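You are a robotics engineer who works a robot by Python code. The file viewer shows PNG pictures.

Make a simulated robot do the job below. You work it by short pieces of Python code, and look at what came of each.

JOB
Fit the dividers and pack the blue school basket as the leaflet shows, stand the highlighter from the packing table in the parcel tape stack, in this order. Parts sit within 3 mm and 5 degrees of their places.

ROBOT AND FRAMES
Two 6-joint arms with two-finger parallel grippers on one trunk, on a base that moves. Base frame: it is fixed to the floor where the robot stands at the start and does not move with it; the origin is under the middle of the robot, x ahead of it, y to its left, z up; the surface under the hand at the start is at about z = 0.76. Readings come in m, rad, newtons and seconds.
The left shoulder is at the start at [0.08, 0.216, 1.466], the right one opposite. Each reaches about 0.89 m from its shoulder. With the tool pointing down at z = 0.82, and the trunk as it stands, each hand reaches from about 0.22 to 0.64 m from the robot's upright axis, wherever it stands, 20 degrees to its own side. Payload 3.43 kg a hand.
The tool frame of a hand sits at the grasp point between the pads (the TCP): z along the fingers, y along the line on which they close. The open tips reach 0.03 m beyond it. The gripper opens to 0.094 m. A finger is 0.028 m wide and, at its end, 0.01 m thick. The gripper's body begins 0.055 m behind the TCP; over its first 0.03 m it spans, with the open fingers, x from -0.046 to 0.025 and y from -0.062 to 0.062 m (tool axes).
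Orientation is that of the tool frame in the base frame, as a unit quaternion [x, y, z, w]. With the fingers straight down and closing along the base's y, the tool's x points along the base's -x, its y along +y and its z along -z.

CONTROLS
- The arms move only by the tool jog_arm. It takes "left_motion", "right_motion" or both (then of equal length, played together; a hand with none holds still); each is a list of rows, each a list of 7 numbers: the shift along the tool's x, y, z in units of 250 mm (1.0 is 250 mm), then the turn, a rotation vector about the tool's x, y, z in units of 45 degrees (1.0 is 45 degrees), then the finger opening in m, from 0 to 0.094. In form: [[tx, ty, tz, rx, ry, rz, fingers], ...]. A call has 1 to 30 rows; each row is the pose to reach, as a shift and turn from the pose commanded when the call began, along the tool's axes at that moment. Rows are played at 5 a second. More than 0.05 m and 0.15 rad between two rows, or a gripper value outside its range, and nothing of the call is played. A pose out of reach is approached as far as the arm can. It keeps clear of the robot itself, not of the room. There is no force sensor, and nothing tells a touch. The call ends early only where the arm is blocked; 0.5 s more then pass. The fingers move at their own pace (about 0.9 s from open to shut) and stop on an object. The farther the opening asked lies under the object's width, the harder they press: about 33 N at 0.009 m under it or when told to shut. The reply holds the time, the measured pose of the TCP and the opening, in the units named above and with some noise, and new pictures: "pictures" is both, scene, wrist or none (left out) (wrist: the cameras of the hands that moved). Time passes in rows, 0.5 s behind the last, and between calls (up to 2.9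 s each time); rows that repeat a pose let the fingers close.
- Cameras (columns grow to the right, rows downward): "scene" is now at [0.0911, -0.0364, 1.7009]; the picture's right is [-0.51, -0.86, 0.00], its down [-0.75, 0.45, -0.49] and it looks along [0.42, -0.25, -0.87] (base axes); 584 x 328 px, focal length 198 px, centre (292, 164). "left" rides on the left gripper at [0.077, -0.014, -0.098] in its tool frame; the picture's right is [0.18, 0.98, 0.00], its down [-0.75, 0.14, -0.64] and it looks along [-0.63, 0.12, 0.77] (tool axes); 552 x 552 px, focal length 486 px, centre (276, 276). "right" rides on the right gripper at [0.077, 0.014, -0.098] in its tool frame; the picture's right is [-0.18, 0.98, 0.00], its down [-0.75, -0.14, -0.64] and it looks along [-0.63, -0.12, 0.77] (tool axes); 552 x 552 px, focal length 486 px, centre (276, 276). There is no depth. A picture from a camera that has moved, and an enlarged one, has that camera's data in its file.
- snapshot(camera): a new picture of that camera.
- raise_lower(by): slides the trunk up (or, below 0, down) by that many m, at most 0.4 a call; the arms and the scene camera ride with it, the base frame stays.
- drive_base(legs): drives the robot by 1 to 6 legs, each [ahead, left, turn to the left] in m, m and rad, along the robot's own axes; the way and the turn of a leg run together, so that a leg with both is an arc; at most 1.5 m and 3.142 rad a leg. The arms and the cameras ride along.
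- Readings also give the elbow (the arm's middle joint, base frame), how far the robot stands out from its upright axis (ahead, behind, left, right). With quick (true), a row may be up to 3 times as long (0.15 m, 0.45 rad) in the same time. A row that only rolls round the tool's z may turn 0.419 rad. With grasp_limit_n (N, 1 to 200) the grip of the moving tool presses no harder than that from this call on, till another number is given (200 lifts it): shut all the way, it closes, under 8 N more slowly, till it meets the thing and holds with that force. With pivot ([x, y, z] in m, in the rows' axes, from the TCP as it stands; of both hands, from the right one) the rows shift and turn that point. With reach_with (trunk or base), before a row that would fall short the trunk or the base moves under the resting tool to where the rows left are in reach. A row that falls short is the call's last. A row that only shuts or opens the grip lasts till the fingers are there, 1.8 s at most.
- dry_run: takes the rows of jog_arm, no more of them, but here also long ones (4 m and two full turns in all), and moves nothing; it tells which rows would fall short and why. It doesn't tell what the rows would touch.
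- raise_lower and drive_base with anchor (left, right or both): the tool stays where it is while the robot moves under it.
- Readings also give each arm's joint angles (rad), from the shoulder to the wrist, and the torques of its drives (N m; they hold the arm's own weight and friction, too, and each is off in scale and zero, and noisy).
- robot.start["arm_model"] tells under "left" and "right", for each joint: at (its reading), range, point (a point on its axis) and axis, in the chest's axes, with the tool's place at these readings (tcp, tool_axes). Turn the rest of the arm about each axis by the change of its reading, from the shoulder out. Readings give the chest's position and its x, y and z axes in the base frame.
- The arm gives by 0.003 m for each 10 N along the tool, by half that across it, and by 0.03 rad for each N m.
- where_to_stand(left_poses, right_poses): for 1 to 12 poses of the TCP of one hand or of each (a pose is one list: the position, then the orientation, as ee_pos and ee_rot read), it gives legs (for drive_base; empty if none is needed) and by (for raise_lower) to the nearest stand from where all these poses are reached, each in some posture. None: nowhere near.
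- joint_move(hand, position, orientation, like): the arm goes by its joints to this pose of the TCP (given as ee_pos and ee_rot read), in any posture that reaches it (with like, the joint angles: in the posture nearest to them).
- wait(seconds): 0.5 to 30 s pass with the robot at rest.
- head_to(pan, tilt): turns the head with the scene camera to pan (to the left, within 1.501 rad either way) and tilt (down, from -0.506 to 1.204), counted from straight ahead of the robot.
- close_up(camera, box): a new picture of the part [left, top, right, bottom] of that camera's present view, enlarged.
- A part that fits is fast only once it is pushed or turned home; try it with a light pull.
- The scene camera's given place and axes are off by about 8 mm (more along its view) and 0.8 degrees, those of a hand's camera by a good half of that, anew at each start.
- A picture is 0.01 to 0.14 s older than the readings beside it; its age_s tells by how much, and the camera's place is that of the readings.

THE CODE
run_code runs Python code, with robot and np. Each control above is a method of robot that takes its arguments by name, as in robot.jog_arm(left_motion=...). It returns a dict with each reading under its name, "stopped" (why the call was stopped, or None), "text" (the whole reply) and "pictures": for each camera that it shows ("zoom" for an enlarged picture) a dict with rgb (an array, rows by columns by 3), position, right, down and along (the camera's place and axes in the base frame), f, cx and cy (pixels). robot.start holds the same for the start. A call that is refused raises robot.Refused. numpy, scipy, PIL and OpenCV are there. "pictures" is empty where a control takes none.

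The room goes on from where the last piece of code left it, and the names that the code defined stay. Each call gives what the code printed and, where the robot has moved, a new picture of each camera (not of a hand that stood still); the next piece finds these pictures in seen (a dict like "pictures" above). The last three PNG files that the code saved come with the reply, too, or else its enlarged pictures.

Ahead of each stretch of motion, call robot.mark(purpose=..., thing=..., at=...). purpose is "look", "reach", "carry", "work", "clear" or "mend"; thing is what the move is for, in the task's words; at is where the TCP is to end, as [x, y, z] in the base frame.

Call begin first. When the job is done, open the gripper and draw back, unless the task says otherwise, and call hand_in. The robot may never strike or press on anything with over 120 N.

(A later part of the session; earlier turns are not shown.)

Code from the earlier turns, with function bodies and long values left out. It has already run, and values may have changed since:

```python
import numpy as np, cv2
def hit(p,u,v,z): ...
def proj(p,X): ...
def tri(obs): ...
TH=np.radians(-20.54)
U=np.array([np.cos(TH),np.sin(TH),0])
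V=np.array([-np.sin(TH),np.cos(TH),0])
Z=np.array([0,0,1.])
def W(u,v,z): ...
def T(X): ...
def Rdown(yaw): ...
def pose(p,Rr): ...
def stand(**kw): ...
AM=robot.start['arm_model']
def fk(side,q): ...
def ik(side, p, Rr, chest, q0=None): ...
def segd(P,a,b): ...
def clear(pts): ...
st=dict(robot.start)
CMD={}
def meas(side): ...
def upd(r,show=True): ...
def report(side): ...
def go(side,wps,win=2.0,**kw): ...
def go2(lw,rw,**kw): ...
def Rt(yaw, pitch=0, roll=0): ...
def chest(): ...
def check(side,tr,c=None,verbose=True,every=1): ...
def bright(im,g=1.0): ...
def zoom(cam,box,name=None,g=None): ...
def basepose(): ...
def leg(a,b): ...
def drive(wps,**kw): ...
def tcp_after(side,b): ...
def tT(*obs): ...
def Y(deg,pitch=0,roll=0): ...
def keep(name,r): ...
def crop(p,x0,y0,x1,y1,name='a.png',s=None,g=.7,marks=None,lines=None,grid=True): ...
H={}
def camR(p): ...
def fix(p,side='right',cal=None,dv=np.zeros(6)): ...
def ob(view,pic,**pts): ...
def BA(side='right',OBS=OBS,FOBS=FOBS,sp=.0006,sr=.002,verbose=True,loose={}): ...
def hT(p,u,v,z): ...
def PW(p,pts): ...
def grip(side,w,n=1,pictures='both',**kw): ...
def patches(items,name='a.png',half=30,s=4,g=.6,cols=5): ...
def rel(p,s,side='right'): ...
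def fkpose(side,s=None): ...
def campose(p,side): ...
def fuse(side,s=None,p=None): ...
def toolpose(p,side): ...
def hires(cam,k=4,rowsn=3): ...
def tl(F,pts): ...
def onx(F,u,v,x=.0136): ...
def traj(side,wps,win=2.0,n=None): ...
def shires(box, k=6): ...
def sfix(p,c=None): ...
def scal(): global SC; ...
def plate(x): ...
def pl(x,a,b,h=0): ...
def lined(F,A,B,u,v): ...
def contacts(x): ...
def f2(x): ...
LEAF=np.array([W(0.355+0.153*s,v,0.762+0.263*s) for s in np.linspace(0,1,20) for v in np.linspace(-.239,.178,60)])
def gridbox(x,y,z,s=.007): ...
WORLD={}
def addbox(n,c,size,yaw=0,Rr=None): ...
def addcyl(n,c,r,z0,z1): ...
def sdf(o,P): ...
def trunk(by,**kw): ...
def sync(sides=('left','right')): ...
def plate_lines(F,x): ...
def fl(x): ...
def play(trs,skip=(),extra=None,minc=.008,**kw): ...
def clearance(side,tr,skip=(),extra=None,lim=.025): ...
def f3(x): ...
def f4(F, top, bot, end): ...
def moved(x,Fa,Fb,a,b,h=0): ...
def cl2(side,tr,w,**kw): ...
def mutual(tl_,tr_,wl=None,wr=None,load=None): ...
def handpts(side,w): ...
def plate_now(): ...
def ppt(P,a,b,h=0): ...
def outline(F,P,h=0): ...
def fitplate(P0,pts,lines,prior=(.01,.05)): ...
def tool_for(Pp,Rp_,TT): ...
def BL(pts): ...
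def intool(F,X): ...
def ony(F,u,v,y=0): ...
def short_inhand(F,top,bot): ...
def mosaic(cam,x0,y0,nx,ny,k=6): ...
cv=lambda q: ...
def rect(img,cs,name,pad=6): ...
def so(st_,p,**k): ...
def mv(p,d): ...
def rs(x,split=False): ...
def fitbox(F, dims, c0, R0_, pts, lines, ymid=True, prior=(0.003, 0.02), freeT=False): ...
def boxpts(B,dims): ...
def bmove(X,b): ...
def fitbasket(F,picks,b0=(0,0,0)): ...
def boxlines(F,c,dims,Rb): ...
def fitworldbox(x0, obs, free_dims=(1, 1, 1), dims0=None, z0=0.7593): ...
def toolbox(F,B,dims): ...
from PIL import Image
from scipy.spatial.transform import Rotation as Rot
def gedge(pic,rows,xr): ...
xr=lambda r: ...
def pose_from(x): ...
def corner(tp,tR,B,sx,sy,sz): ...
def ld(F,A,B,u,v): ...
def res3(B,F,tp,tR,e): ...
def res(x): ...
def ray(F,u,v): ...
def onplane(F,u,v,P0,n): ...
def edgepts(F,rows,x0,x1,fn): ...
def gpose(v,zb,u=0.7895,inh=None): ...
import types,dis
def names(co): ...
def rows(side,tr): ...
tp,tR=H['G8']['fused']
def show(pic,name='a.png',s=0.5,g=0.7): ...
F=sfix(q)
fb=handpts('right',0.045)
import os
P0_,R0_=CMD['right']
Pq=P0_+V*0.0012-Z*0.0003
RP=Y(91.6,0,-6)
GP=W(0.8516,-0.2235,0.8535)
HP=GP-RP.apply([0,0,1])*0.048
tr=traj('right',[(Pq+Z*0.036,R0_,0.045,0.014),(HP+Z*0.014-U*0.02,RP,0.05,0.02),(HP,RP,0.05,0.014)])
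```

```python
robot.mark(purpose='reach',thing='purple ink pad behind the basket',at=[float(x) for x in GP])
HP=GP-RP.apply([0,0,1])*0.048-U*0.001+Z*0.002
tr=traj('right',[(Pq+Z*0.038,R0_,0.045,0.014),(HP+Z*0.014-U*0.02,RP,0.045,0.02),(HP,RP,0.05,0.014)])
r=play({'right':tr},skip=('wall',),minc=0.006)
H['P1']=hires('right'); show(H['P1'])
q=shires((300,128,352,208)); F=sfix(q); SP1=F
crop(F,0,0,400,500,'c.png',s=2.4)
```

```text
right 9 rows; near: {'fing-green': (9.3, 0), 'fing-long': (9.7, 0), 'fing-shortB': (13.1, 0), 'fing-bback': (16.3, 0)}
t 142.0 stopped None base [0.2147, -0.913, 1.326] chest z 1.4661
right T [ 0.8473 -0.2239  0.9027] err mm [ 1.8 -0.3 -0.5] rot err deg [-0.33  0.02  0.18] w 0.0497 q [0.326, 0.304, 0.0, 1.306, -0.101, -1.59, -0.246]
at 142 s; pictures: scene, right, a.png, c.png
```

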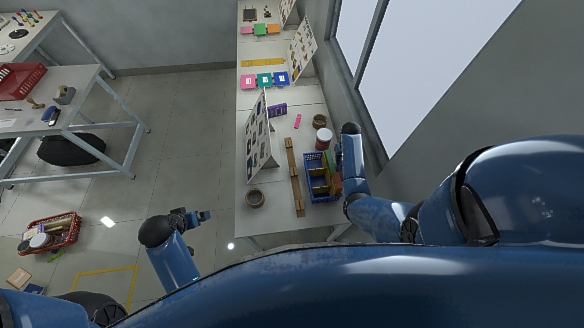

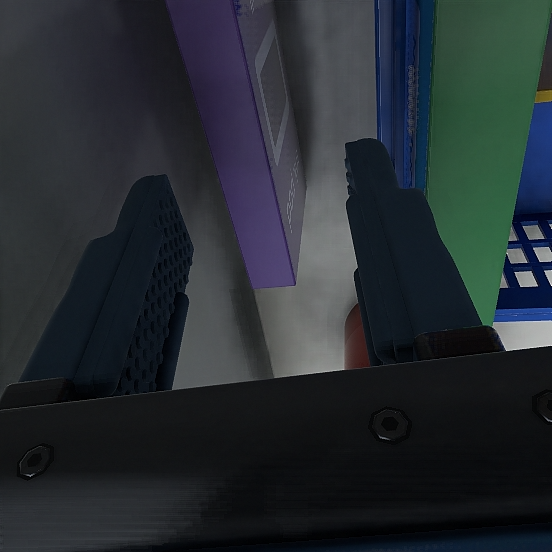

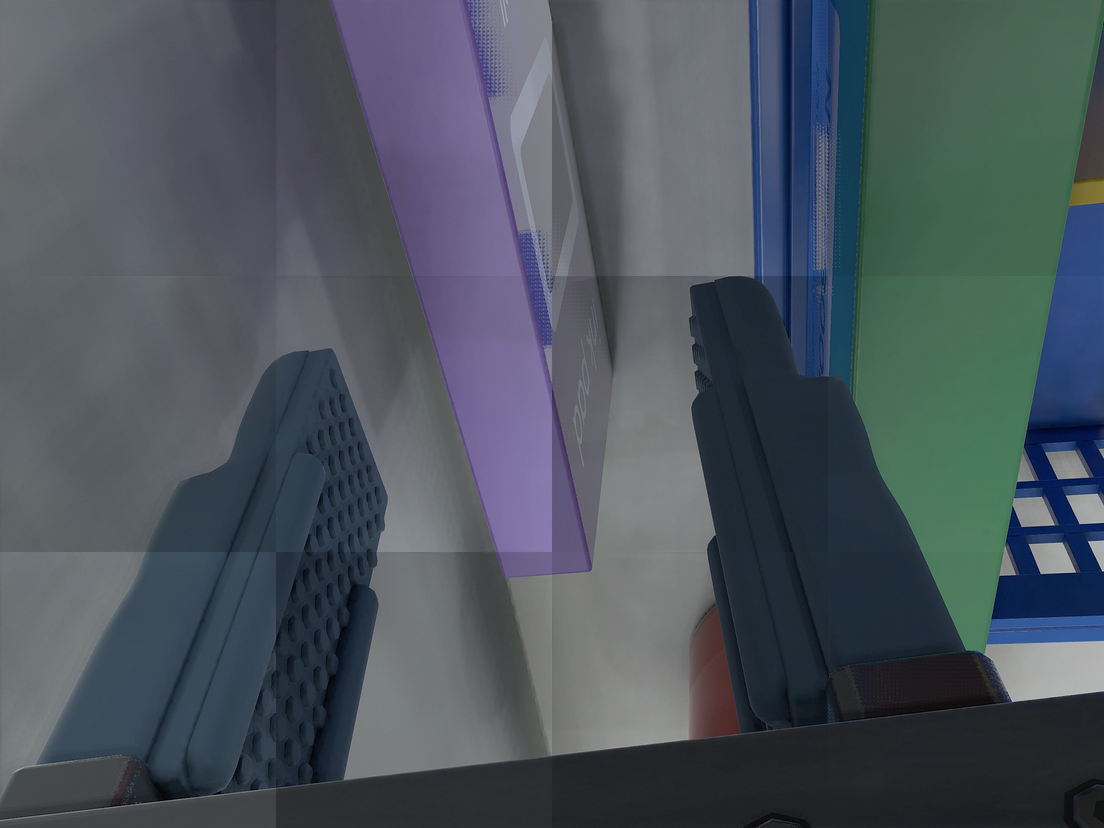

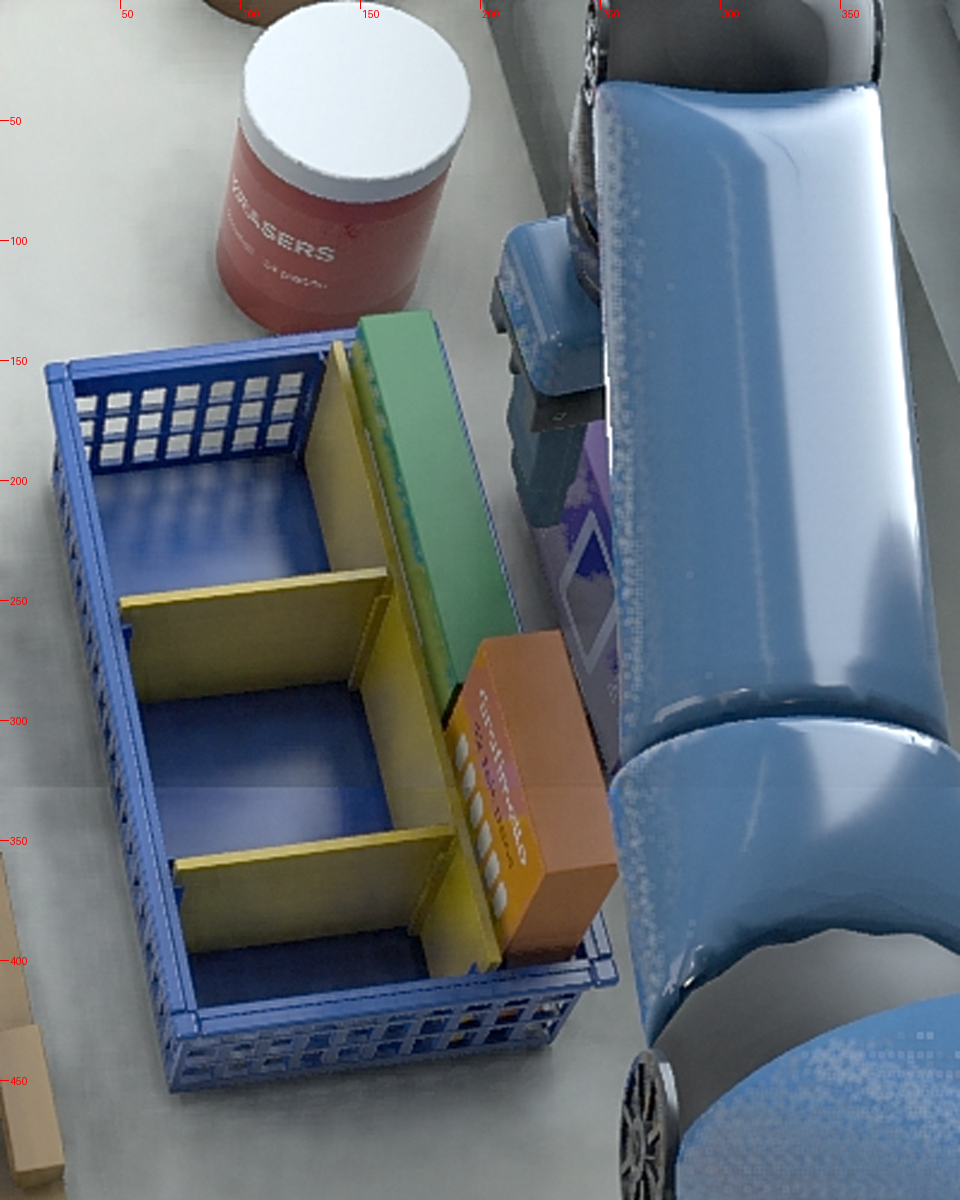

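```python
FP=fix(H['P1'],'right')
for (u_,v_) in [(1018,1153),(1183,1141),(662,0),(930,0)]: print(hT(FP,u_,v_,0.842))
print('bottom',hT(FP,1224,745,0.7593),hT(FP,1098,0,0.7593))
print('green',hT(F,148.5,131.5,0.8665),hT(F,179,128.5,0.8665),hT(FP,1742,0,0.8665),hT(FP,2000,1150,0.8665))
print('orange',[hT(F,a,b,0.8996) for a,b in [(201.3,265.5),(233,262),(227.5,363),(258,359.5)]])
print('basket',hT(F,30.5,158.5,0.8338),hT(F,81.5,420.8,0.8338))
# jar lid outline
jl=[(101.8,40),(148,0.8),(195.8,40),(150,74.5),(115,12),(183,64)]
for z in (0.86,0.865,0.87):
    P_=np.array([hT(F,a,b,z)[:2] for a,b in jl]); A=np.c_[2*P_,np.ones(len(P_))]; x=np.linalg.lstsq(A,(P_**2).sum(1),rcond=None)[0]; print(z,x[:2],2*np.sqrt(x[2]+x[0]**2+x[1]**2))
print('table back edge',hT(FP,1100,1480,0.7593),hT(FP,1020,1200,0.7593))
```

```text
[ 0.8681 -0.162   0.842 ]
[ 0.85   -0.1626  0.842 ]
[ 0.8735 -0.2746  0.842 ]
[ 0.854  -0.2719  0.842 ]
bottom [ 0.8503 -0.1626  0.7593] [ 0.8533 -0.2554  0.7593]
green [ 0.7737 -0.143   0.8665] [ 0.8003 -0.1434  0.8665] [ 0.8017 -0.2697  0.8665] [ 0.7759 -0.1787  0.8665]
orange [array([ 0.7776, -0.2914,  0.8996]), array([ 0.8026, -0.2917,  0.8996]), array([ 0.7775, -0.3731,  0.8996]), array([ 0.8005, -0.3734,  0.8996])]
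basket [ 0.6744 -0.1362  0.8338] [ 0.6733 -0.3798  0.8338]
0.86 [ 0.798  -0.0381] 0.08398744848018021
0.865 [ 0.7965 -0.0419] 0.08349541722211633
0.87 [ 0.7949 -0.0456] 0.08300338596407593
table back edge [ 0.8929 -0.0034  0.7593] [ 0.8949 -0.0784  0.7593]
at 142 s; pictures: none, as the robot has not moved
```

```python
RP=Y(92.0,0,-6)
GP=W(0.8505,-0.2243,0.8528)
tr=traj('right',[(GP,RP,0.05,0.014)])
r=play({'right':tr},skip=('wall','purple1'),minc=0.004,pictures='none')
r=play({'right':[(GP,RP,0.0)]},skip=('wall','purple1'),minc=0.004,grasp_limit_n=30)
H['P2']=hires('right'); show(H['P2'])
```

```text
right 6 rows; near: {'fing-bback': (4.5, 4), 'fing-green': (6.3, 3)}
t 143.6 stopped None base [0.2147, -0.913, 1.326] chest z 1.4661
right T [ 0.8496 -0.2247  0.8507] err mm [-0.9 -0.4 -2.1] rot err deg [-0.3  -0.14 -0.21] w 0.0497 q [0.335, 0.335, 0.0, 1.098, -0.103, -1.412, -0.237]
right 1 rows; near: {}
t 144.6 stopped None base [0.2147, -0.913, 1.326] chest z 1.4661
right T [ 0.8496 -0.2245  0.8507] err mm [-0.9 -0.2 -2.1] rot err deg [-0.3  -0.14 -0.21] w 0.0185 q [0.335, 0.335, 0.0, 1.098, -0.103, -1.412, -0.237]
at 145 s; pictures: scene, right, a.png
```

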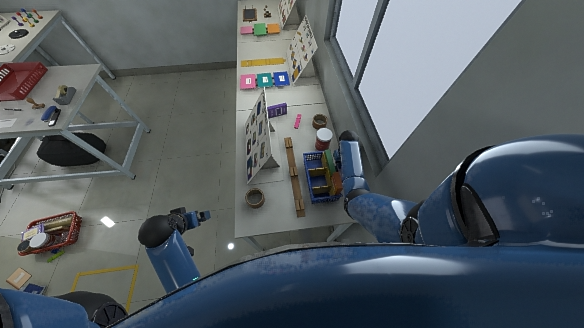

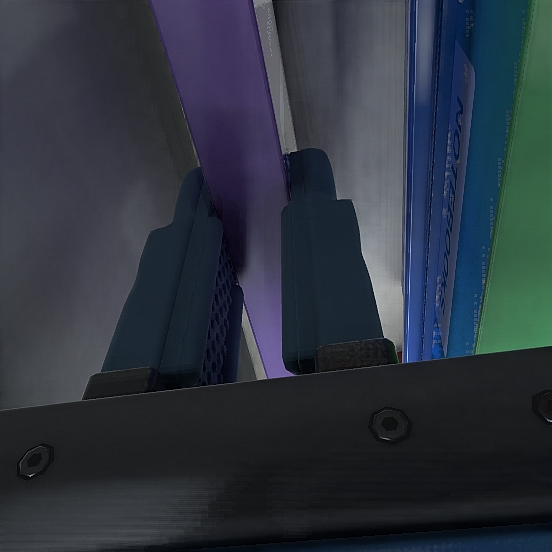

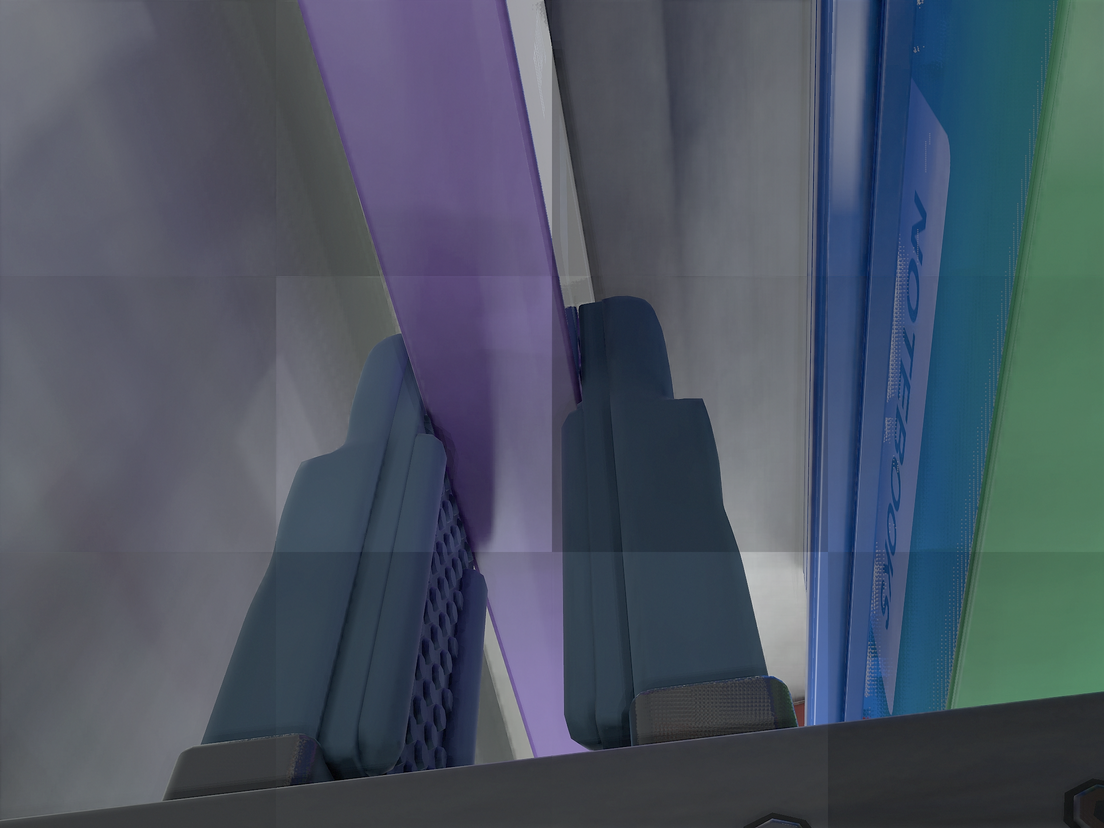

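```python
q=shires((250,90,346,160)); FQ=sfix(q); SQ1=FQ
print(q['rgb'].shape)
crop(FQ,0,0,q['rgb'].shape[1],q['rgb'].shape[0],'a.png',s=2)
print(chest())
print(st['chest position'],st['chest axes'],st['trunk travel left (down, up)'],st['robot x, y, heading'],st['stands out'])
print(st['left_joint angles'],st['right_joint angles'])
print([ (j['range']) for j in AM['left']['joints']] if 'joints' in AM['left'] else AM['left'])
```

```text
(656, 584, 3)
[0.216, -0.9139, 1.4661, np.float64(1.3273941843119637)]
[0.216, -0.9139, 1.4661] [[0.241, 0.9705, -0.0003], [-0.9705, 0.241, 0.0001], [0.0002, 0.0002, 1.0]] [-0.797, 0.043] [0.2147, -0.913, 1.326] [0.567, 0.394, 0.345, 0.434]
[0.281, -0.403, 0.0, 2.416, 0.08, -1.63, -0.201] [0.335, 0.335, 0.0, 1.098, -0.103, -1.412, -0.237]
{'at': [-0.4948, 0.49236, 0.0, 1.46136, 0.0, -1.9539, 0.4948], 'range': [[-1.8675, 1.8675], [-1.15192, 2.16421], [0.0, 0.0], [0.03491, 2.56563], [-2.86234, 2.86234], [-2.00713, 2.00713], [-3.00197, 3.00197]], 'point': [[0.0797, 0.2157, 0.1021], [0.0797, 0.2157, 0.0002], [0.125, 0.1913, -0.0956], [0.2593, 0.1189, -0.3016], [0.3544, 0.0675, -0.298], [0.5307, -0.0276, -0.2172], [0.5307, -0.0276, -0.2872]], 'axis': [[-0.0002, 0.0001, 1.0], [-0.4749, -0.88, 0.0], [0.0, 0.0, 0.0], [-0.4749, -0.88, 0.0], [-0.8162, 0.4405, -0.3739], [-0.4749, -0.8801, -0.0001], [-0.0002, 0.0, 1.0]], 'slides': [False, False, False, False, False, False, False], 'tcp': [0.5307, -0.0276, -0.4222], 'tool_axes': [[-1.0, 0.0, -0.0002], [0.0, 1.0, 0.0], [0.0002, 0.0, -1.0]]}
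at 145 s; pictures: a.png
```

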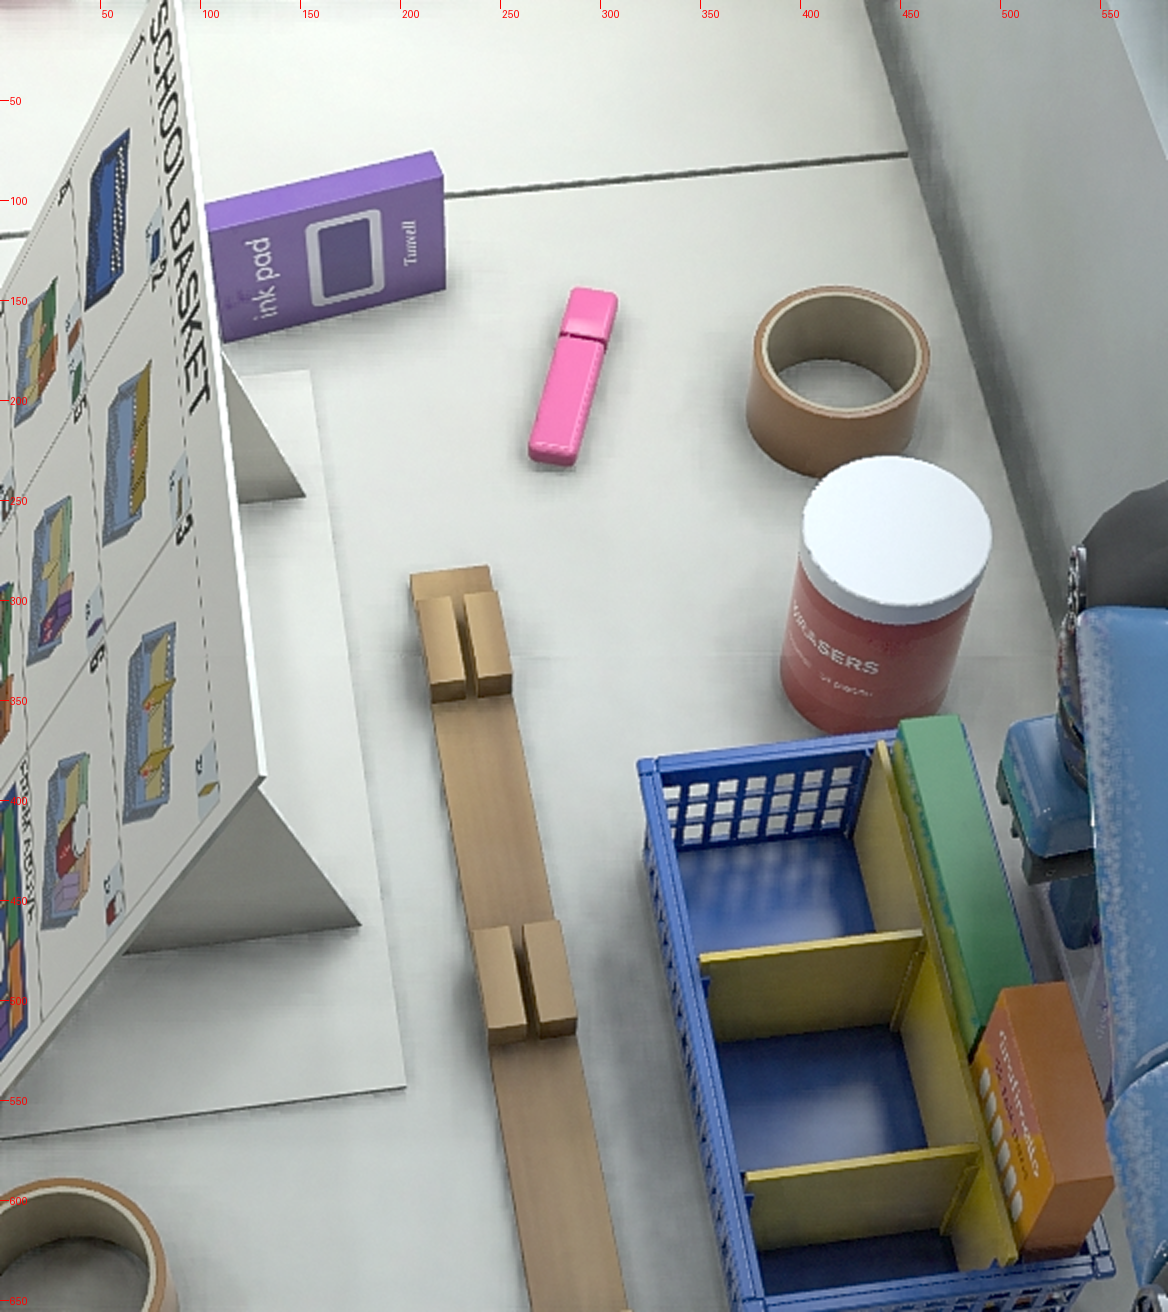

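```python
fs=sorted(os.listdir('pics'))
print(len(fs),fs[:80])
```

```text
1918 ['000_left.json', '000_left.png', '000_right.json', '000_right.png', '000_scene.json', '000_scene.png', '001_left.json', '001_left.png', '001_right.json', '001_right.png', '001_scene.json', '001_scene.png', '002_zoom.json', '002_zoom.png', '003_zoom.json', '003_zoom.png', '004_zoom.json', '004_zoom.png', '005_zoom.json', '005_zoom.png', '006_zoom.json', '006_zoom.png', '007_zoom.json', '007_zoom.png', '008_zoom.json', '008_zoom.png', '009_zoom.json', '009_zoom.png', '010_zoom.json', '010_zoom.png', '011_zoom.json', '011_zoom.png', '012_zoom.json', '012_zoom.png', '013_zoom.json', '013_zoom.png', '014_zoom.json', '014_zoom.png', '015_scene.json', '015_scene.png', '016_left.json', '016_left.png', '016_right.json', '016_right.png', '016_scene.json', '016_scene.png', '017_zoom.json', '017_zoom.png', '018_zoom.json', '018_zoom.png', '025_left.json', '025_left.png', '025_right.json', '025_right.png', '025_scene.json', '025_scene.png', '076_left.json', '076_left.png', '076_right.json', '076_right.png', '076_scene.json', '076_scene.png', '088_left.json', '088_left.png', '088_right.json', '088_right.png', '088_scene.json', '088_scene.png', '104_left.json', '104_left.png', '104_right.json', '104_right.png', '104_scene.json', '104_scene.png', '106_left.json', '106_left.png', '106_right.json', '106_right.png', '106_scene.json', '106_scene.png']
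at 145 s; pictures: none, as the robot has not moved
```

```python
zs=[f for f in fs if f.endswith('zoom.png')]
zs=sorted(zs,key=lambda s:int(s.split('_')[0]))[:15]
sheet=Image.new('RGB',(5*380,3*330))
for i,f_ in enumerate(zs):
    im_=Image.open('pics/'+f_); im_.thumbnail((380,330)); sheet.paste(im_,((i%5)*380,(i//5)*330))
sheet.save('a.png'); print(zs)
```

```text
['002_zoom.png', '003_zoom.png', '004_zoom.png', '005_zoom.png', '006_zoom.png', '007_zoom.png', '008_zoom.png', '009_zoom.png', '010_zoom.png', '011_zoom.png', '012_zoom.png', '013_zoom.png', '014_zoom.png', '017_zoom.png', '018_zoom.png']
at 145 s; pictures: a.png
```

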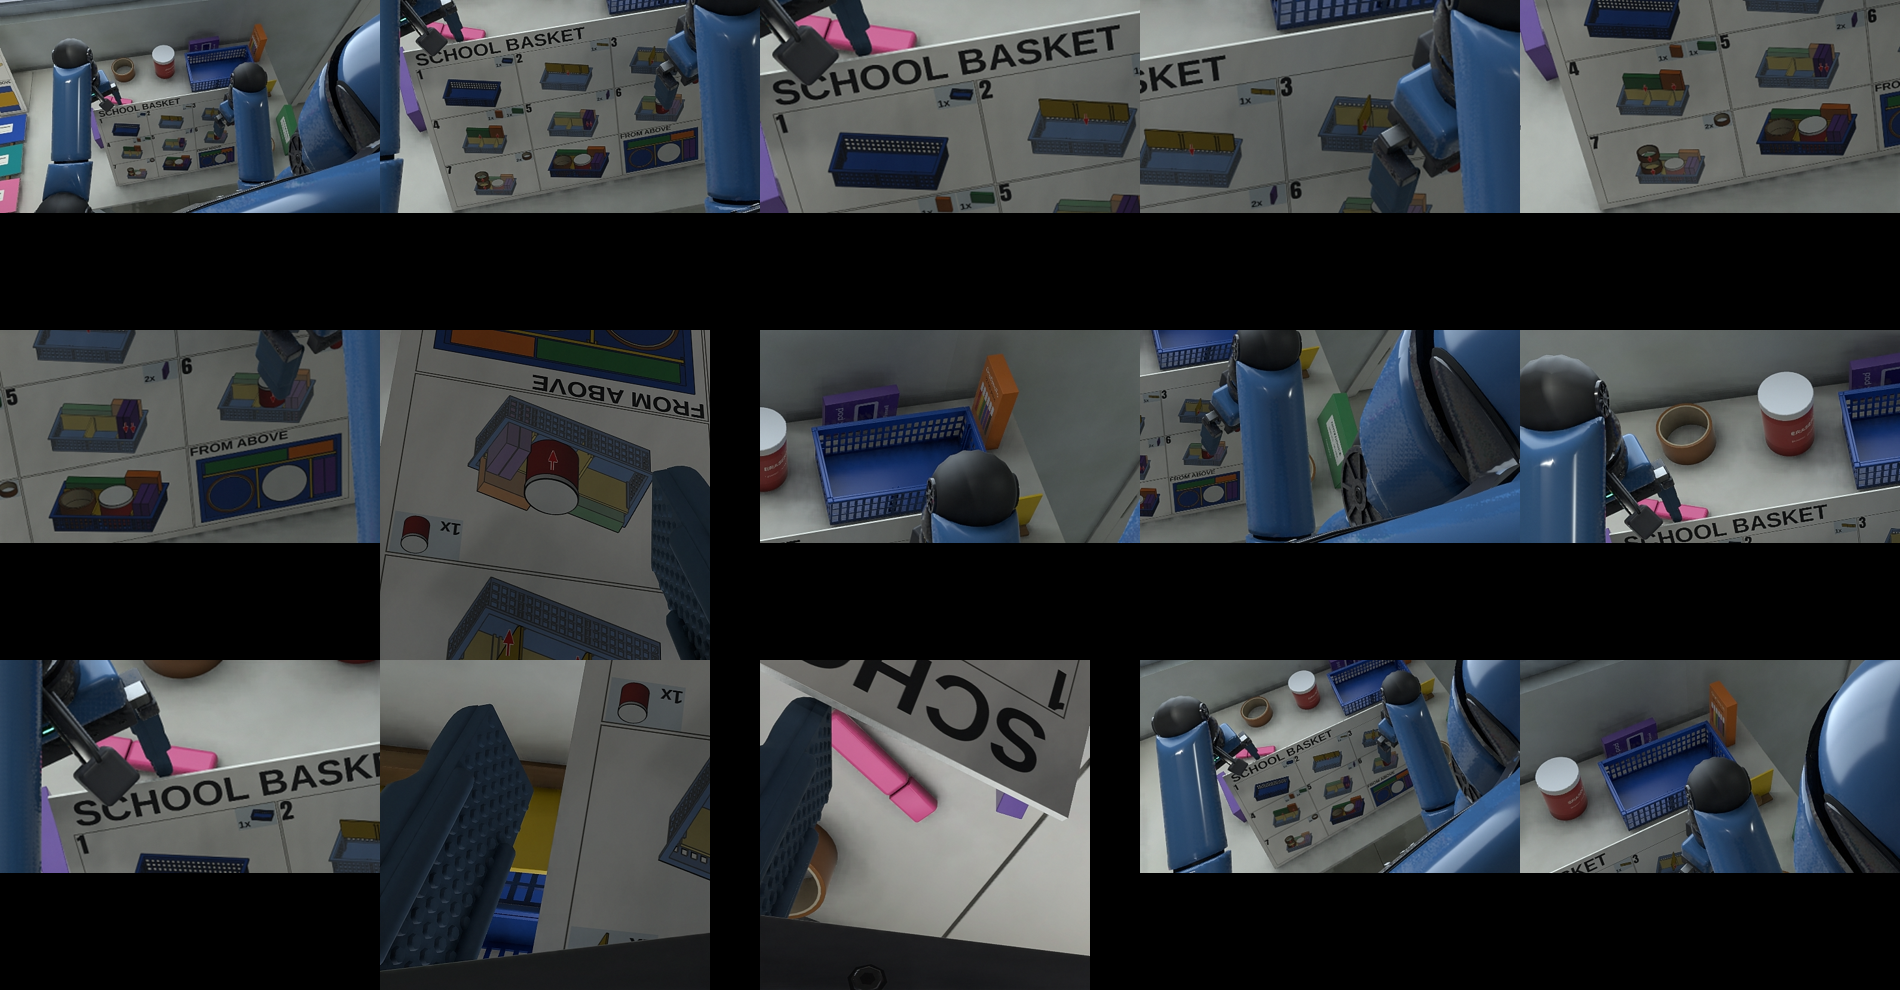

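```python
print('p2 top',[hT(FQ,a,b,0.842).round(4) for a,b in [(216,75.5),(221.5,87.5),(103,101.5),(106,114)]])
print('p2 bot',[hT(FQ,a,b,0.7593).round(4) for a,b in [(222.7,144.5),(112,170.5)]])
print('hl top',[hT(FQ,a,b,0.775).round(4) for a,b in [(286.5,143.5),(308.5,146),(265,222),(287,225)]])
print('hl bot',[hT(FQ,a,b,0.7593).round(4) for a,b in [(265,230),(287,233)]])
def circ(F_,px,z):
    P_=np.array([hT(F_,a,b,z)[:2] for a,b in px]); A=np.c_[2*P_,np.ones(len(P_))]; x=np.linalg.lstsq(A,(P_**2).sum(1),rcond=None)[0]; r_=np.sqrt(x[2]+x[0]**2+x[1]**2)
    return x[:2].round(4),round(2*r_,4),((np.linalg.norm(P_-x[:2],axis=1)-r_)*1000).round(1)
print('tape1',circ(FQ,[(377.5,176),(420,142.7),(464.5,178),(420,211),(390,152),(452,152)],0.808))
print('jar bottom',circ(FQ,[(390,334),(396,352),(412,364),(474,340),(470,351)],0.7593))
for z in (0.86,0.865,0.87): print(z,circ(FQ,[(401.8,264),(446,228),(495.5,268),(450,302),(415,239),(483,292)],z))
print('leaflet top',hT(FQ,130,388,1.025),hT(FQ,85,0,1.025), T(LEAF) if LEAF.ndim==1 else [T(x).round(3) for x in LEAF[:6]], LEAF.shape)
print('holder',[hT(FQ,a,b,0.7655).round(4) for a,b in [(205,287.5),(244,283)]])
```

```text
p2 top [array([0.6199, 0.248 , 0.842 ]), array([0.6234, 0.2302, 0.842 ]), array([0.5022, 0.2264, 0.842 ]), array([0.5039, 0.2086, 0.842 ])]
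p2 bot [array([0.6233, 0.2317, 0.7593]), array([0.5019, 0.2102, 0.7593])]
hl top [array([0.6892, 0.2091, 0.775 ]), array([0.7118, 0.2025, 0.775 ]), array([0.6514, 0.1053, 0.775 ]), array([0.673 , 0.0984, 0.775 ])]
hl bot [array([0.652 , 0.108 , 0.7593]), array([0.6739, 0.101 , 0.7593])]
tape1 (array([0.8122, 0.1159]), np.float64(0.0901), array([-0.4,  0.4, -2.1,  1.1, -0.7,  1.6]))
jar bottom (array([ 0.795 , -0.0436]), np.float64(0.082), array([-0.4,  0.6, -0.2,  0.3, -0.3]))
0.86 (array([ 0.7983, -0.0376]), np.float64(0.0841), array([ 0.5,  0.5,  0.1,  0.1, -1. , -0.3]))
0.865 (array([ 0.7968, -0.0414]), np.float64(0.0836), array([ 0.5,  0.5,  0.1,  0.1, -1. , -0.3]))
0.87 (array([ 0.7952, -0.0452]), np.float64(0.0831), array([ 0.5,  0.5,  0.1,  0.1, -0.9, -0.3]))
leaflet top [ 0.5061 -0.2389  1.025 ] [0.501  0.1558 1.025 ] [array([ 0.355, -0.239,  0.762]), array([ 0.355, -0.232,  0.762]), array([ 0.355, -0.225,  0.762]), array([ 0.355, -0.218,  0.762]), array([ 0.355, -0.211,  0.762]), array([ 0.355, -0.204,  0.762])] (1200, 3)
holder [array([0.5818, 0.0379, 0.7655]), array([0.6209, 0.0383, 0.7655])]
at 145 s; pictures: none, as the robot has not moved
```

```python
print(ik('left',CMD['left'][0],CMD['left'][1],chest()))
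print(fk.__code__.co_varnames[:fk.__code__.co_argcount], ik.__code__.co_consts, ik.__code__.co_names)
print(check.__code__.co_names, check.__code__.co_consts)
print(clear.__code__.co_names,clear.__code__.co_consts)
```

```text
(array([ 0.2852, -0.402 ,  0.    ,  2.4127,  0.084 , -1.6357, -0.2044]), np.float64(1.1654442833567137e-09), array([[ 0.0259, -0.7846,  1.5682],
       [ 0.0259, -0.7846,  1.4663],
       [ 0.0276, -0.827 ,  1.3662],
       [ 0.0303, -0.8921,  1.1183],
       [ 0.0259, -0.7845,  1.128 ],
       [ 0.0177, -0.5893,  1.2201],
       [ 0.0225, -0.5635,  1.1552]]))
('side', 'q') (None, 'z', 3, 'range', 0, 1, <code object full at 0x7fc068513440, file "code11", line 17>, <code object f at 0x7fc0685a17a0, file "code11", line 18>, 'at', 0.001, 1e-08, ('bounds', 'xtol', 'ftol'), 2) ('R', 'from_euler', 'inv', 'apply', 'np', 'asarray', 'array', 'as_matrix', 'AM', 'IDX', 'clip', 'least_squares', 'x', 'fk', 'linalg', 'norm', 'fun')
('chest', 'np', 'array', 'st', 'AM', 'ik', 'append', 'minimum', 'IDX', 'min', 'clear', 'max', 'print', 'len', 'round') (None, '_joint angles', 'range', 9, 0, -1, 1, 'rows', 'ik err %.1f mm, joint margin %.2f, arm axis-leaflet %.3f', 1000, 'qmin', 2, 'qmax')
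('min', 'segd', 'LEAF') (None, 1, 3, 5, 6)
at 145 s; pictures: none, as the robot has not moved
```

```python
def chestat(u,v,hd,z): 
    X=W(u,v,z); return [X[0],X[1],z,np.radians(hd)+TH]
print(TH, chestat(*basepose(),1.4661) if len(basepose())==3 else basepose())
RNG={s:np.array(AM[s]['range']) for s in ('left','right')}
IX=[0,1,3,4,5,6]
def evalpose(side,P,Rr,ch,q0s=None):
    best=None
    Xc=Rot.from_euler('z',-ch[3]).apply(P-np.array(ch[:3]))
    az=np.arctan2(Xc[1]-(0.216 if side=='left' else -0.216),Xc[0]-0.08)
    for q0 in (q0s or [np.array([np.clip(az,-1.8,1.8),0.4,0,1.0,0,-1.4,0.])]):
        q_,e,pts=ik(side,P,Rr,ch,q0)
        mg=np.minimum(q_-RNG[side][:,0],RNG[side][:,1]-q_)[IX].min()
        if best is None or e<best[1]: best=(q_,e,mg,clear(pts),pts)
    return best
a2=np.array([np.cos(np.radians(10)),np.sin(np.radians(10))])
KEY={'p2':(W(0.621,0.2405,0.841),Y(10,-45)),'p2h':(W(0.63,0.2405,0.93),Y(10,-40)),
 'b':(W(0.681,-0.368,0.885),Y(0,45)),'bh':(W(0.681,-0.368,0.975),Y(0,45)),
 'a':(W(0.721,-0.344,0.902),Y(-90)),'ah':(W(0.721,-0.344,0.99),Y(-90)),
 'jar':(W(0.7955,-0.0435,0.876),Y(-45)),'jarp':(W(0.721,-0.283,0.879),Y(-45)),'jarh':(W(0.721,-0.283,0.99),Y(-45)),
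 't1':(W(0.812,0.116,0.816),Y(0)),'t1p':(W(0.722,-0.184,0.82),Y(0)),'t1h':(W(0.722,-0.184,0.92),Y(0)),
 't2':(W(0.399,-0.328,0.816),Y(-60))}
def table(side,ch,keys):
    for k in keys:
        q_,e,mg,cl,_=evalpose(side,*KEY[k],ch)
        print('  ',k,'err %.0f mg %.2f cl %.3f'%(e*1000,mg,cl),q_.round(2))
for std in [(0.123,-0.114,-30,1.47),(0.123,-0.114,-45,1.5),(0.123,-0.114,-30,1.42)]:
    print(std); table('left',chestat(*std),KEY)
```

```text
-0.3584906283596353 [np.float64(0.2147), np.float64(-0.913), 1.4661, np.float64(1.326)]
(0.123, -0.114, -30, 1.47)
   p2 err 21 mg 0.18 cl 0.158 [ 0.99  0.72  0.    0.22 -0.2  -1.66 -0.23]
   p2h err 17 mg 0.00 cl 0.145 [ 0.99  0.57  0.    0.77 -0.21 -2.01 -0.31]
   b err 0 mg 0.90 cl 0.065 [-0.51  0.38  0.    0.94 -0.8  -1.02  1.37]
   bh err 0 mg 0.75 cl 0.109 [-0.51  0.31  0.    1.32 -0.7  -1.25  1.13]
   a err 0 mg 0.56 cl 0.171 [-0.21  0.72  0.    0.6   0.   -1.32 -0.84]
   ah err 0 mg 0.34 cl 0.175 [-0.21  0.64  0.    1.03  0.   -1.67 -0.84]
   jar err 0 mg 0.57 cl 0.126 [ 0.37  0.45  0.    0.98 -0.   -1.44 -0.63]
   jarp err 0 mg 0.63 cl 0.134 [-0.12  0.55  0.    0.82  0.   -1.38 -0.14]
   jarh err 0 mg 0.24 cl 0.149 [-0.12  0.5   0.    1.26  0.   -1.76 -0.14]
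   t1 err 2 mg 0.18 cl 0.197 [ 0.68  0.75  0.    0.22 -0.   -0.97 -0.16]
   t1p err 0 mg 0.74 cl 0.096 [ 0.05  0.42  0.    0.85 -0.   -1.27  0.47]
   t1h err 0 mg 0.37 cl 0.112 [ 0.05  0.34  0.    1.3  -0.   -1.64  0.47]
   t2 err 0 mg 0.61 cl 0.106 [-0.78  0.09  0.    1.31  0.   -1.4   0.26]
(0.123, -0.114, -45, 1.5)
   p2 err 37 mg 0.18 cl 0.170 [ 1.37  0.68  0.    0.22 -0.28 -1.57 -0.32]
   p2h err 0 mg 0.06 cl 0.165 [ 1.37  0.53  0.    0.77 -0.28 -1.95 -0.42]
   b err 0 mg 1.00 cl 0.067 [-0.26  0.21  0.    1.09 -0.81 -1.    1.39]
   bh err 0 mg 0.78 cl 0.113 [-0.26  0.14  0.    1.47 -0.7  -1.23  1.16]
   a err 0 mg 0.60 cl 0.152 [ 0.09  0.48  0.    0.92 -0.   -1.4  -0.87]
   ah err 0 mg 0.30 cl 0.164 [ 0.09  0.44  0.    1.27 -0.   -1.71 -0.87]
   jar err 0 mg 0.61 cl 0.136 [ 0.73  0.35  0.    1.05 -0.   -1.4  -0.73]
   jarp err 0 mg 0.61 cl 0.128 [ 0.19  0.37  0.    1.03 -0.   -1.4  -0.19]
   jarh err 0 mg 0.24 cl 0.148 [ 0.19  0.33  0.    1.44 -0.   -1.77 -0.19]
   t1 err 7 mg 0.18 cl 0.211 [ 1.06  0.7   0.    0.22 -0.   -0.91 -0.27]
   t1p err 0 mg 0.76 cl 0.098 [ 0.38  0.28  0.    0.97 -0.   -1.24  0.4 ]
   t1h err 0 mg 0.40 cl 0.119 [ 0.38  0.19  0.    1.41 -0.   -1.6   0.4 ]
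   t2 err 0 mg 0.69 cl 0.106 [-0.57 -0.05  0.    1.37  0.   -1.32  0.31]
(0.123, -0.114, -30, 1.42)
   p2 err 0 mg 0.10 cl 0.110 [ 0.99  0.64  0.    0.51 -0.22 -1.9  -0.28]
   p2h err 53 mg 0.00 cl 0.143 [ 0.99  0.71  0.    0.57 -0.21 -2.01 -0.31]
   b err 0 mg 0.85 cl 0.050 [-0.51  0.33  0.    1.18 -0.73 -1.15  1.23]
   bh err 0 mg 0.63 cl 0.091 [-0.51  0.31  0.    1.48 -0.67 -1.37  1.03]
   a err 0 mg 0.47 cl 0.122 [-0.21  0.65  0.    0.89  0.   -1.54 -0.84]
   ah err 0 mg 0.19 cl 0.131 [-0.21  0.65  0.    1.17  0.   -1.82 -0.84]
   jar err 0 mg 0.40 cl 0.078 [ 0.37  0.42  0.    1.19 -0.   -1.61 -0.63]
   jarp err 0 mg 0.44 cl 0.090 [-0.12  0.51  0.    1.06  0.   -1.57 -0.14]
   jarh err 0 mg 0.10 cl 0.107 [-0.12  0.53  0.    1.38  0.   -1.91 -0.14]
   t1 err 0 mg 0.66 cl 0.099 [ 0.68  0.54  0.    0.81 -0.   -1.35 -0.16]
   t1p err 0 mg 0.54 cl 0.052 [ 0.05  0.36  0.    1.11 -0.   -1.47  0.47]
   t1h err 0 mg 0.21 cl 0.074 [ 0.05  0.34  0.    1.45 -0.   -1.79  0.47]
   t2 err 0 mg 0.44 cl 0.106 [-0.78  0.06  0.    1.51  0.   -1.56  0.26]
at 145 s; pictures: none, as the robot has not moved
```

```python
out=[]
for lean in (45,38):
  KEY['p2']=(W(0.621,0.2405,0.841),Y(10,-lean)); KEY['p2h']=(W(0.635,0.243,0.895),Y(10,-lean))
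  KEY['b']=(W(0.681,-0.368,0.885),Y(0,90-lean)); KEY['bh']=(W(0.681,-0.368,0.975),Y(0,90-lean))
  for (u_,v_) in [(0.123,-0.114),(0.0965,-0.044),(0.079,-0.21)]:
    for hd in (-15,-25,-35,-45,-55,-65):
      for z in (1.43,1.45,1.47,1.49):
        ch=chestat(u_,v_,hd,z)
        rs_=[evalpose('left',*KEY[k],ch) for k in ('p2','p2h','b','bh','a','jar','t1','t1p')]
        e=max(r_[1] for r_ in rs_); mg=min(r_[2] for r_ in rs_); cl=min(r_[3] for r_ in rs_)
        if e<0.001: out.append((round(cl,3),round(mg,2),lean,u_,v_,hd,z,[round(r_[3],3) for r_ in rs_],round(min(r_[0][3] for r_ in rs_),2)))
for o in sorted(out,reverse=True)[:25]: print(o)
```

```text
(np.float64(0.065), np.float64(0.03), 38, 0.0965, -0.044, -45, 1.47, [np.float64(0.125), np.float64(0.123), np.float64(0.065), np.float64(0.102), np.float64(0.185), np.float64(0.126), np.float64(0.171), np.float64(0.1)], np.float64(0.43))
(np.float64(0.062), np.float64(0.0), 38, 0.123, -0.114, -25, 1.45, [np.float64(0.117), np.float64(0.116), np.float64(0.062), np.float64(0.099), np.float64(0.175), np.float64(0.117), np.float64(0.169), np.float64(0.088)], np.float64(0.37))
(np.float64(0.061), np.float64(0.07), 38, 0.123, -0.114, -35, 1.47, [np.float64(0.149), np.float64(0.134), np.float64(0.061), np.float64(0.099), np.float64(0.152), np.float64(0.118), np.float64(0.17), np.float64(0.086)], np.float64(0.32))
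(np.float64(0.059), np.float64(0.06), 38, 0.0965, -0.044, -55, 1.47, [np.float64(0.138), np.float64(0.131), np.float64(0.059), np.float64(0.098), np.float64(0.147), np.float64(0.114), np.float64(0.159), np.float64(0.083)], np.float64(0.44))
(np.float64(0.058), np.float64(0.1), 38, 0.123, -0.114, -45, 1.47, [np.float64(0.163), np.float64(0.139), np.float64(0.058), np.float64(0.096), np.float64(0.127), np.float64(0.107), np.float64(0.153), np.float64(0.073)], np.float64(0.22))
(np.float64(0.056), np.float64(0.04), 38, 0.0965, -0.044, -65, 1.45, [np.float64(0.129), np.float64(0.124), np.float64(0.056), np.float64(0.091), np.float64(0.109), np.float64(0.09), np.float64(0.131), np.float64(0.058)], np.float64(0.49))
(np.float64(0.054), np.float64(0.01), 38, 0.123, -0.114, -45, 1.45, [np.float64(0.117), np.float64(0.116), np.float64(0.054), np.float64(0.089), np.float64(0.109), np.float64(0.088), np.float64(0.122), np.float64(0.057)], np.float64(0.61))
(np.float64(0.05), np.float64(0.06), 38, 0.123, -0.114, -55, 1.45, [np.float64(0.138), np.float64(0.129), np.float64(0.055), np.float64(0.089), np.float64(0.093), np.float64(0.082), np.float64(0.124), np.float64(0.05)], np.float64(0.45))
at 145 s; pictures: none, as the robot has not moved
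```

```python
for lean in (42,):
  KEY['p2']=(W(0.621,0.2405,0.841),Y(10,-lean)); KEY['p2h']=(W(0.64,0.244,0.885),Y(10,-lean))
  KEY['b']=(W(0.681,-0.368,0.885),Y(0,90-lean)); KEY['bh']=(W(0.681,-0.368,0.975),Y(0,90-lean))
  for (u_,v_) in [(0.123,-0.114),(0.0965,-0.044)]:
    for hd in (-20,-30,-40,-50,-60):
      s=''
      for z in (1.42,1.44,1.46,1.48,1.50):
        ch=chestat(u_,v_,hd,z)
        A_=[evalpose('left',*KEY[k],ch) for k in ('p2','p2h')]; B_=[evalpose('left',*KEY[k],ch) for k in ('b','bh')]
        f_=lambda rs_:('%.2f/%.3f'%(min(r_[2] for r_ in rs_),min(r_[3] for r_ in rs_)) if max(r_[1] for r_ in rs_)<0.001 else '    --    ')
        s+=' | %.2f %s %s'%(z,f_(A_),f_(B_))
      print(u_,hd,s)
```

```text
0.123 -20  | 1.42     --     0.72/0.058 | 1.44     --     0.77/0.063 | 1.46     --     0.66/0.071 | 1.48     --     0.44/0.082 | 1.50     --         --    
0.123 -30  | 1.42     --     0.67/0.051 | 1.44 0.02/0.124 0.71/0.055 | 1.46     --     0.76/0.061 | 1.48     --     0.80/0.068 | 1.50     --     0.66/0.077
0.123 -40  | 1.42     --     0.63/0.048 | 1.44 0.02/0.122 0.67/0.051 | 1.46     --     0.72/0.056 | 1.48     --     0.77/0.061 | 1.50     --     0.81/0.068
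0.123 -50  | 1.42     --     0.61/0.047 | 1.44 0.06/0.136 0.66/0.050 | 1.46     --     0.70/0.054 | 1.48     --     0.75/0.059 | 1.50     --     0.80/0.064
0.123 -60  | 1.42 0.05/0.131 0.62/0.049 | 1.44     --     0.67/0.053 | 1.46     --     0.71/0.056 | 1.48     --     0.76/0.060 | 1.50     --     0.81/0.065
0.0965 -20  | 1.42     --         --     | 1.44     --         --     | 1.46     --         --     | 1.48     --         --     | 1.50     --         --    
0.0965 -30  | 1.42     --     0.63/0.063 | 1.44     --     0.41/0.075 | 1.46     --         --     | 1.48     --         --     | 1.50     --         --    
0.0965 -40  | 1.42     --     0.68/0.052 | 1.44     --     0.73/0.058 | 1.46 0.06/0.137 0.70/0.066 | 1.48     --     0.51/0.077 | 1.50     --         --    
0.0965 -50  | 1.42     --     0.64/0.048 | 1.44     --     0.69/0.052 | 1.46 0.07/0.140 0.73/0.058 | 1.48     --     0.78/0.065 | 1.50     --     0.71/0.074
0.0965 -60  | 1.42     --     0.63/0.048 | 1.44 0.03/0.126 0.67/0.051 | 1.46     --     0.72/0.056 | 1.48     --     0.77/0.061 | 1.50     --     0.81/0.068
at 145 s; pictures: none, as the robot has not moved
```

```python
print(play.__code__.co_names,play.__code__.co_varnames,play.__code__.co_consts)
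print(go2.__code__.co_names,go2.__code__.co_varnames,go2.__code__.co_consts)
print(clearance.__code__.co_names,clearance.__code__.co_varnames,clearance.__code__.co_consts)
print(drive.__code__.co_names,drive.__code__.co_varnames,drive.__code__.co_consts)
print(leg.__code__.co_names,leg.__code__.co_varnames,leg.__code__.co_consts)
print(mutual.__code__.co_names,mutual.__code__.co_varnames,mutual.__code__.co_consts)
print(WORLD['leaflet'],WORLD['hbase'])
dis.dis(play)
```

```text
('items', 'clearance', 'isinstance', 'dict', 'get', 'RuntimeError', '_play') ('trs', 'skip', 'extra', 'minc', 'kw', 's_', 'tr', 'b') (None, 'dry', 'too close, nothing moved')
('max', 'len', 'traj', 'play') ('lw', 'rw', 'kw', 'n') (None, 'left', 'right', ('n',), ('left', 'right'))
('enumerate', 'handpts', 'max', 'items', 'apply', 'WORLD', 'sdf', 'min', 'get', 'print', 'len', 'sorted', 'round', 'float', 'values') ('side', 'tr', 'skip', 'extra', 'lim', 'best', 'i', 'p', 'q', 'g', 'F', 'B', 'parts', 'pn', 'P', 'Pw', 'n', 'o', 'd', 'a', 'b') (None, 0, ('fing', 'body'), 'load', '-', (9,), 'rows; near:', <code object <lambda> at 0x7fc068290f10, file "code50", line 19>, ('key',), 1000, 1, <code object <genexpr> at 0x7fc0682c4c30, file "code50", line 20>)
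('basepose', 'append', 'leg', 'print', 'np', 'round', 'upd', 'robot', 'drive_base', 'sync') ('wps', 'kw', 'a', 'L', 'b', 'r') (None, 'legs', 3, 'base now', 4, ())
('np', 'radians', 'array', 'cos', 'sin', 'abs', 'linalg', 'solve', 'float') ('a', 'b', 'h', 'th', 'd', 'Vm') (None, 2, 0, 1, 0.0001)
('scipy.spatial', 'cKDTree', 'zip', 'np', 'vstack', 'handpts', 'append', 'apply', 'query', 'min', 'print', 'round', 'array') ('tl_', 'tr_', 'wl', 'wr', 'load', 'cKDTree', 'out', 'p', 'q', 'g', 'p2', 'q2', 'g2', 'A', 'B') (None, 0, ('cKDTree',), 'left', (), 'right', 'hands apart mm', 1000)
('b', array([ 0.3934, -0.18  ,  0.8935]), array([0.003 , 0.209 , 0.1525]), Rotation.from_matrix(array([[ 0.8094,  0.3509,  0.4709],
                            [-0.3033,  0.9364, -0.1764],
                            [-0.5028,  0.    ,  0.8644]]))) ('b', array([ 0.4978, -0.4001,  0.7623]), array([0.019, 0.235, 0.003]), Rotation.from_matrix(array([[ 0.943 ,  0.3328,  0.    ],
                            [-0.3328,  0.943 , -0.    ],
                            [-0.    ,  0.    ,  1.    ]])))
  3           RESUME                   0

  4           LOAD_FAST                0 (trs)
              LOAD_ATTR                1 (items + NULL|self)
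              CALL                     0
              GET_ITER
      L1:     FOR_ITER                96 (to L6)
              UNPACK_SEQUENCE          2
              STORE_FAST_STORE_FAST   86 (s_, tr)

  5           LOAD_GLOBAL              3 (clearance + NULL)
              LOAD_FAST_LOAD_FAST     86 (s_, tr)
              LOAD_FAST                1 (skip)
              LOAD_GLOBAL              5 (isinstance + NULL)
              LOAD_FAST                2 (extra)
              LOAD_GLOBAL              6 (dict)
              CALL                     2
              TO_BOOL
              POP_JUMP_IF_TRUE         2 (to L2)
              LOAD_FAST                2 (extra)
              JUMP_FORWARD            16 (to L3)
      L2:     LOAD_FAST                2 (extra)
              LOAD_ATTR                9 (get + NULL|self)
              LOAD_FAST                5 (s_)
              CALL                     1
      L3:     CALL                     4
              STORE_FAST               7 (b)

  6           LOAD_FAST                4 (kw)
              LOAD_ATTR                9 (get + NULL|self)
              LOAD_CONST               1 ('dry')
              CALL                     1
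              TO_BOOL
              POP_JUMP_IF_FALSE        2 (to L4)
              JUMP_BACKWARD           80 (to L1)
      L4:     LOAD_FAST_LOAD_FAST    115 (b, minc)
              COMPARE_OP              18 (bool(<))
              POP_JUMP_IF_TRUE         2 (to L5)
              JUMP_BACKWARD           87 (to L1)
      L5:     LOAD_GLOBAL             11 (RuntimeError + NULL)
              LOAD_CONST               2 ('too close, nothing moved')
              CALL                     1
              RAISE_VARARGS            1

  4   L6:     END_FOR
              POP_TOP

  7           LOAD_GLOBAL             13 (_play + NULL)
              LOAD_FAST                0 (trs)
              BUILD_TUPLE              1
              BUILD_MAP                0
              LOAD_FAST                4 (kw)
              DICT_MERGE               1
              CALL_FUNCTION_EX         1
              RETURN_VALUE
at 145 s; pictures: none, as the robot has not moved
```

```python
DP=(0.1235,0.0187,0.082)
TP1=(np.array([0.0,0,0.0497]),Rot.identity())
LP1=boxpts(TP1,DP)
WORLD.pop('purple1',None)
addbox('purple2',(0.561,0.2301,0.8005),(0.1235,0.019,0.082),10)
addcyl('tape1',(0.8122,0.1159),0.045,0.7593,0.808)
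WORLD.pop('jar'); addcyl('jar',(0.7955,-0.0435),0.0425,0.7593,0.869)
addbox('marker',(0.681,0.154,0.767),(0.112,0.025,0.016),70)
addbox('hblock',(0.604,-0.205,0.774),(0.036,0.46,0.018),1.0)
def rel2T(b,ah,lf,z):
    h_=np.radians(b[2]); return W(b[0]+ah*np.cos(h_)-lf*np.sin(h_),b[1]+ah*np.sin(h_)+lf*np.cos(h_),z)
b0=basepose(); print(b0)
PRc=rel2T(b0,0.40,-0.20,1.05); RRc=Y(b0[2]+12,45)
PLc=rel2T(b0,0.42,0.40,1.11); RLc=Y(b0[2]+40,28)
P0_,R0_=CMD['right']
rw=[(P0_+Z*0.05-U*0.004,R0_,0.0,0.016),(P0_+Z*0.15-U*0.022-V*0.012,Y(92,12,-5),0.0,0.03),(PRc,RRc,0.0,0.03,0.11)]
trR=traj('right',rw); n_=len(trR)
trL=traj('left',[(PLc,RLc,0.05)],n=n_)
print(n_,len(trL),T(PRc),T(PLc))
clearance('right',trR,skip=('table','wall'),extra=LP1); clearance('left',trL)
check('right',trR);check('left',trL)
play({'left':trL,'right':trR},dry=True,extra={'right':LP1},skip=('table',))
```

```text
(np.float64(0.5213872684210944), np.float64(-0.7796283770671703), np.float64(96.51420363434715))
Traceback (most recent call last):
  File "code133", line 19, in <module>
    trL=traj('left',[(PLc,RLc,0.05)],n=n_)
  File "code39", line 7, in traj
    d=max(np.linalg.norm(p-P[-1])/w[3],(q*Q[-1].inv()).magnitude()/sa,.5)
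                                  ~^^^
IndexError: tuple index out of range
at 145 s; pictures: none, as the robot has not moved
```

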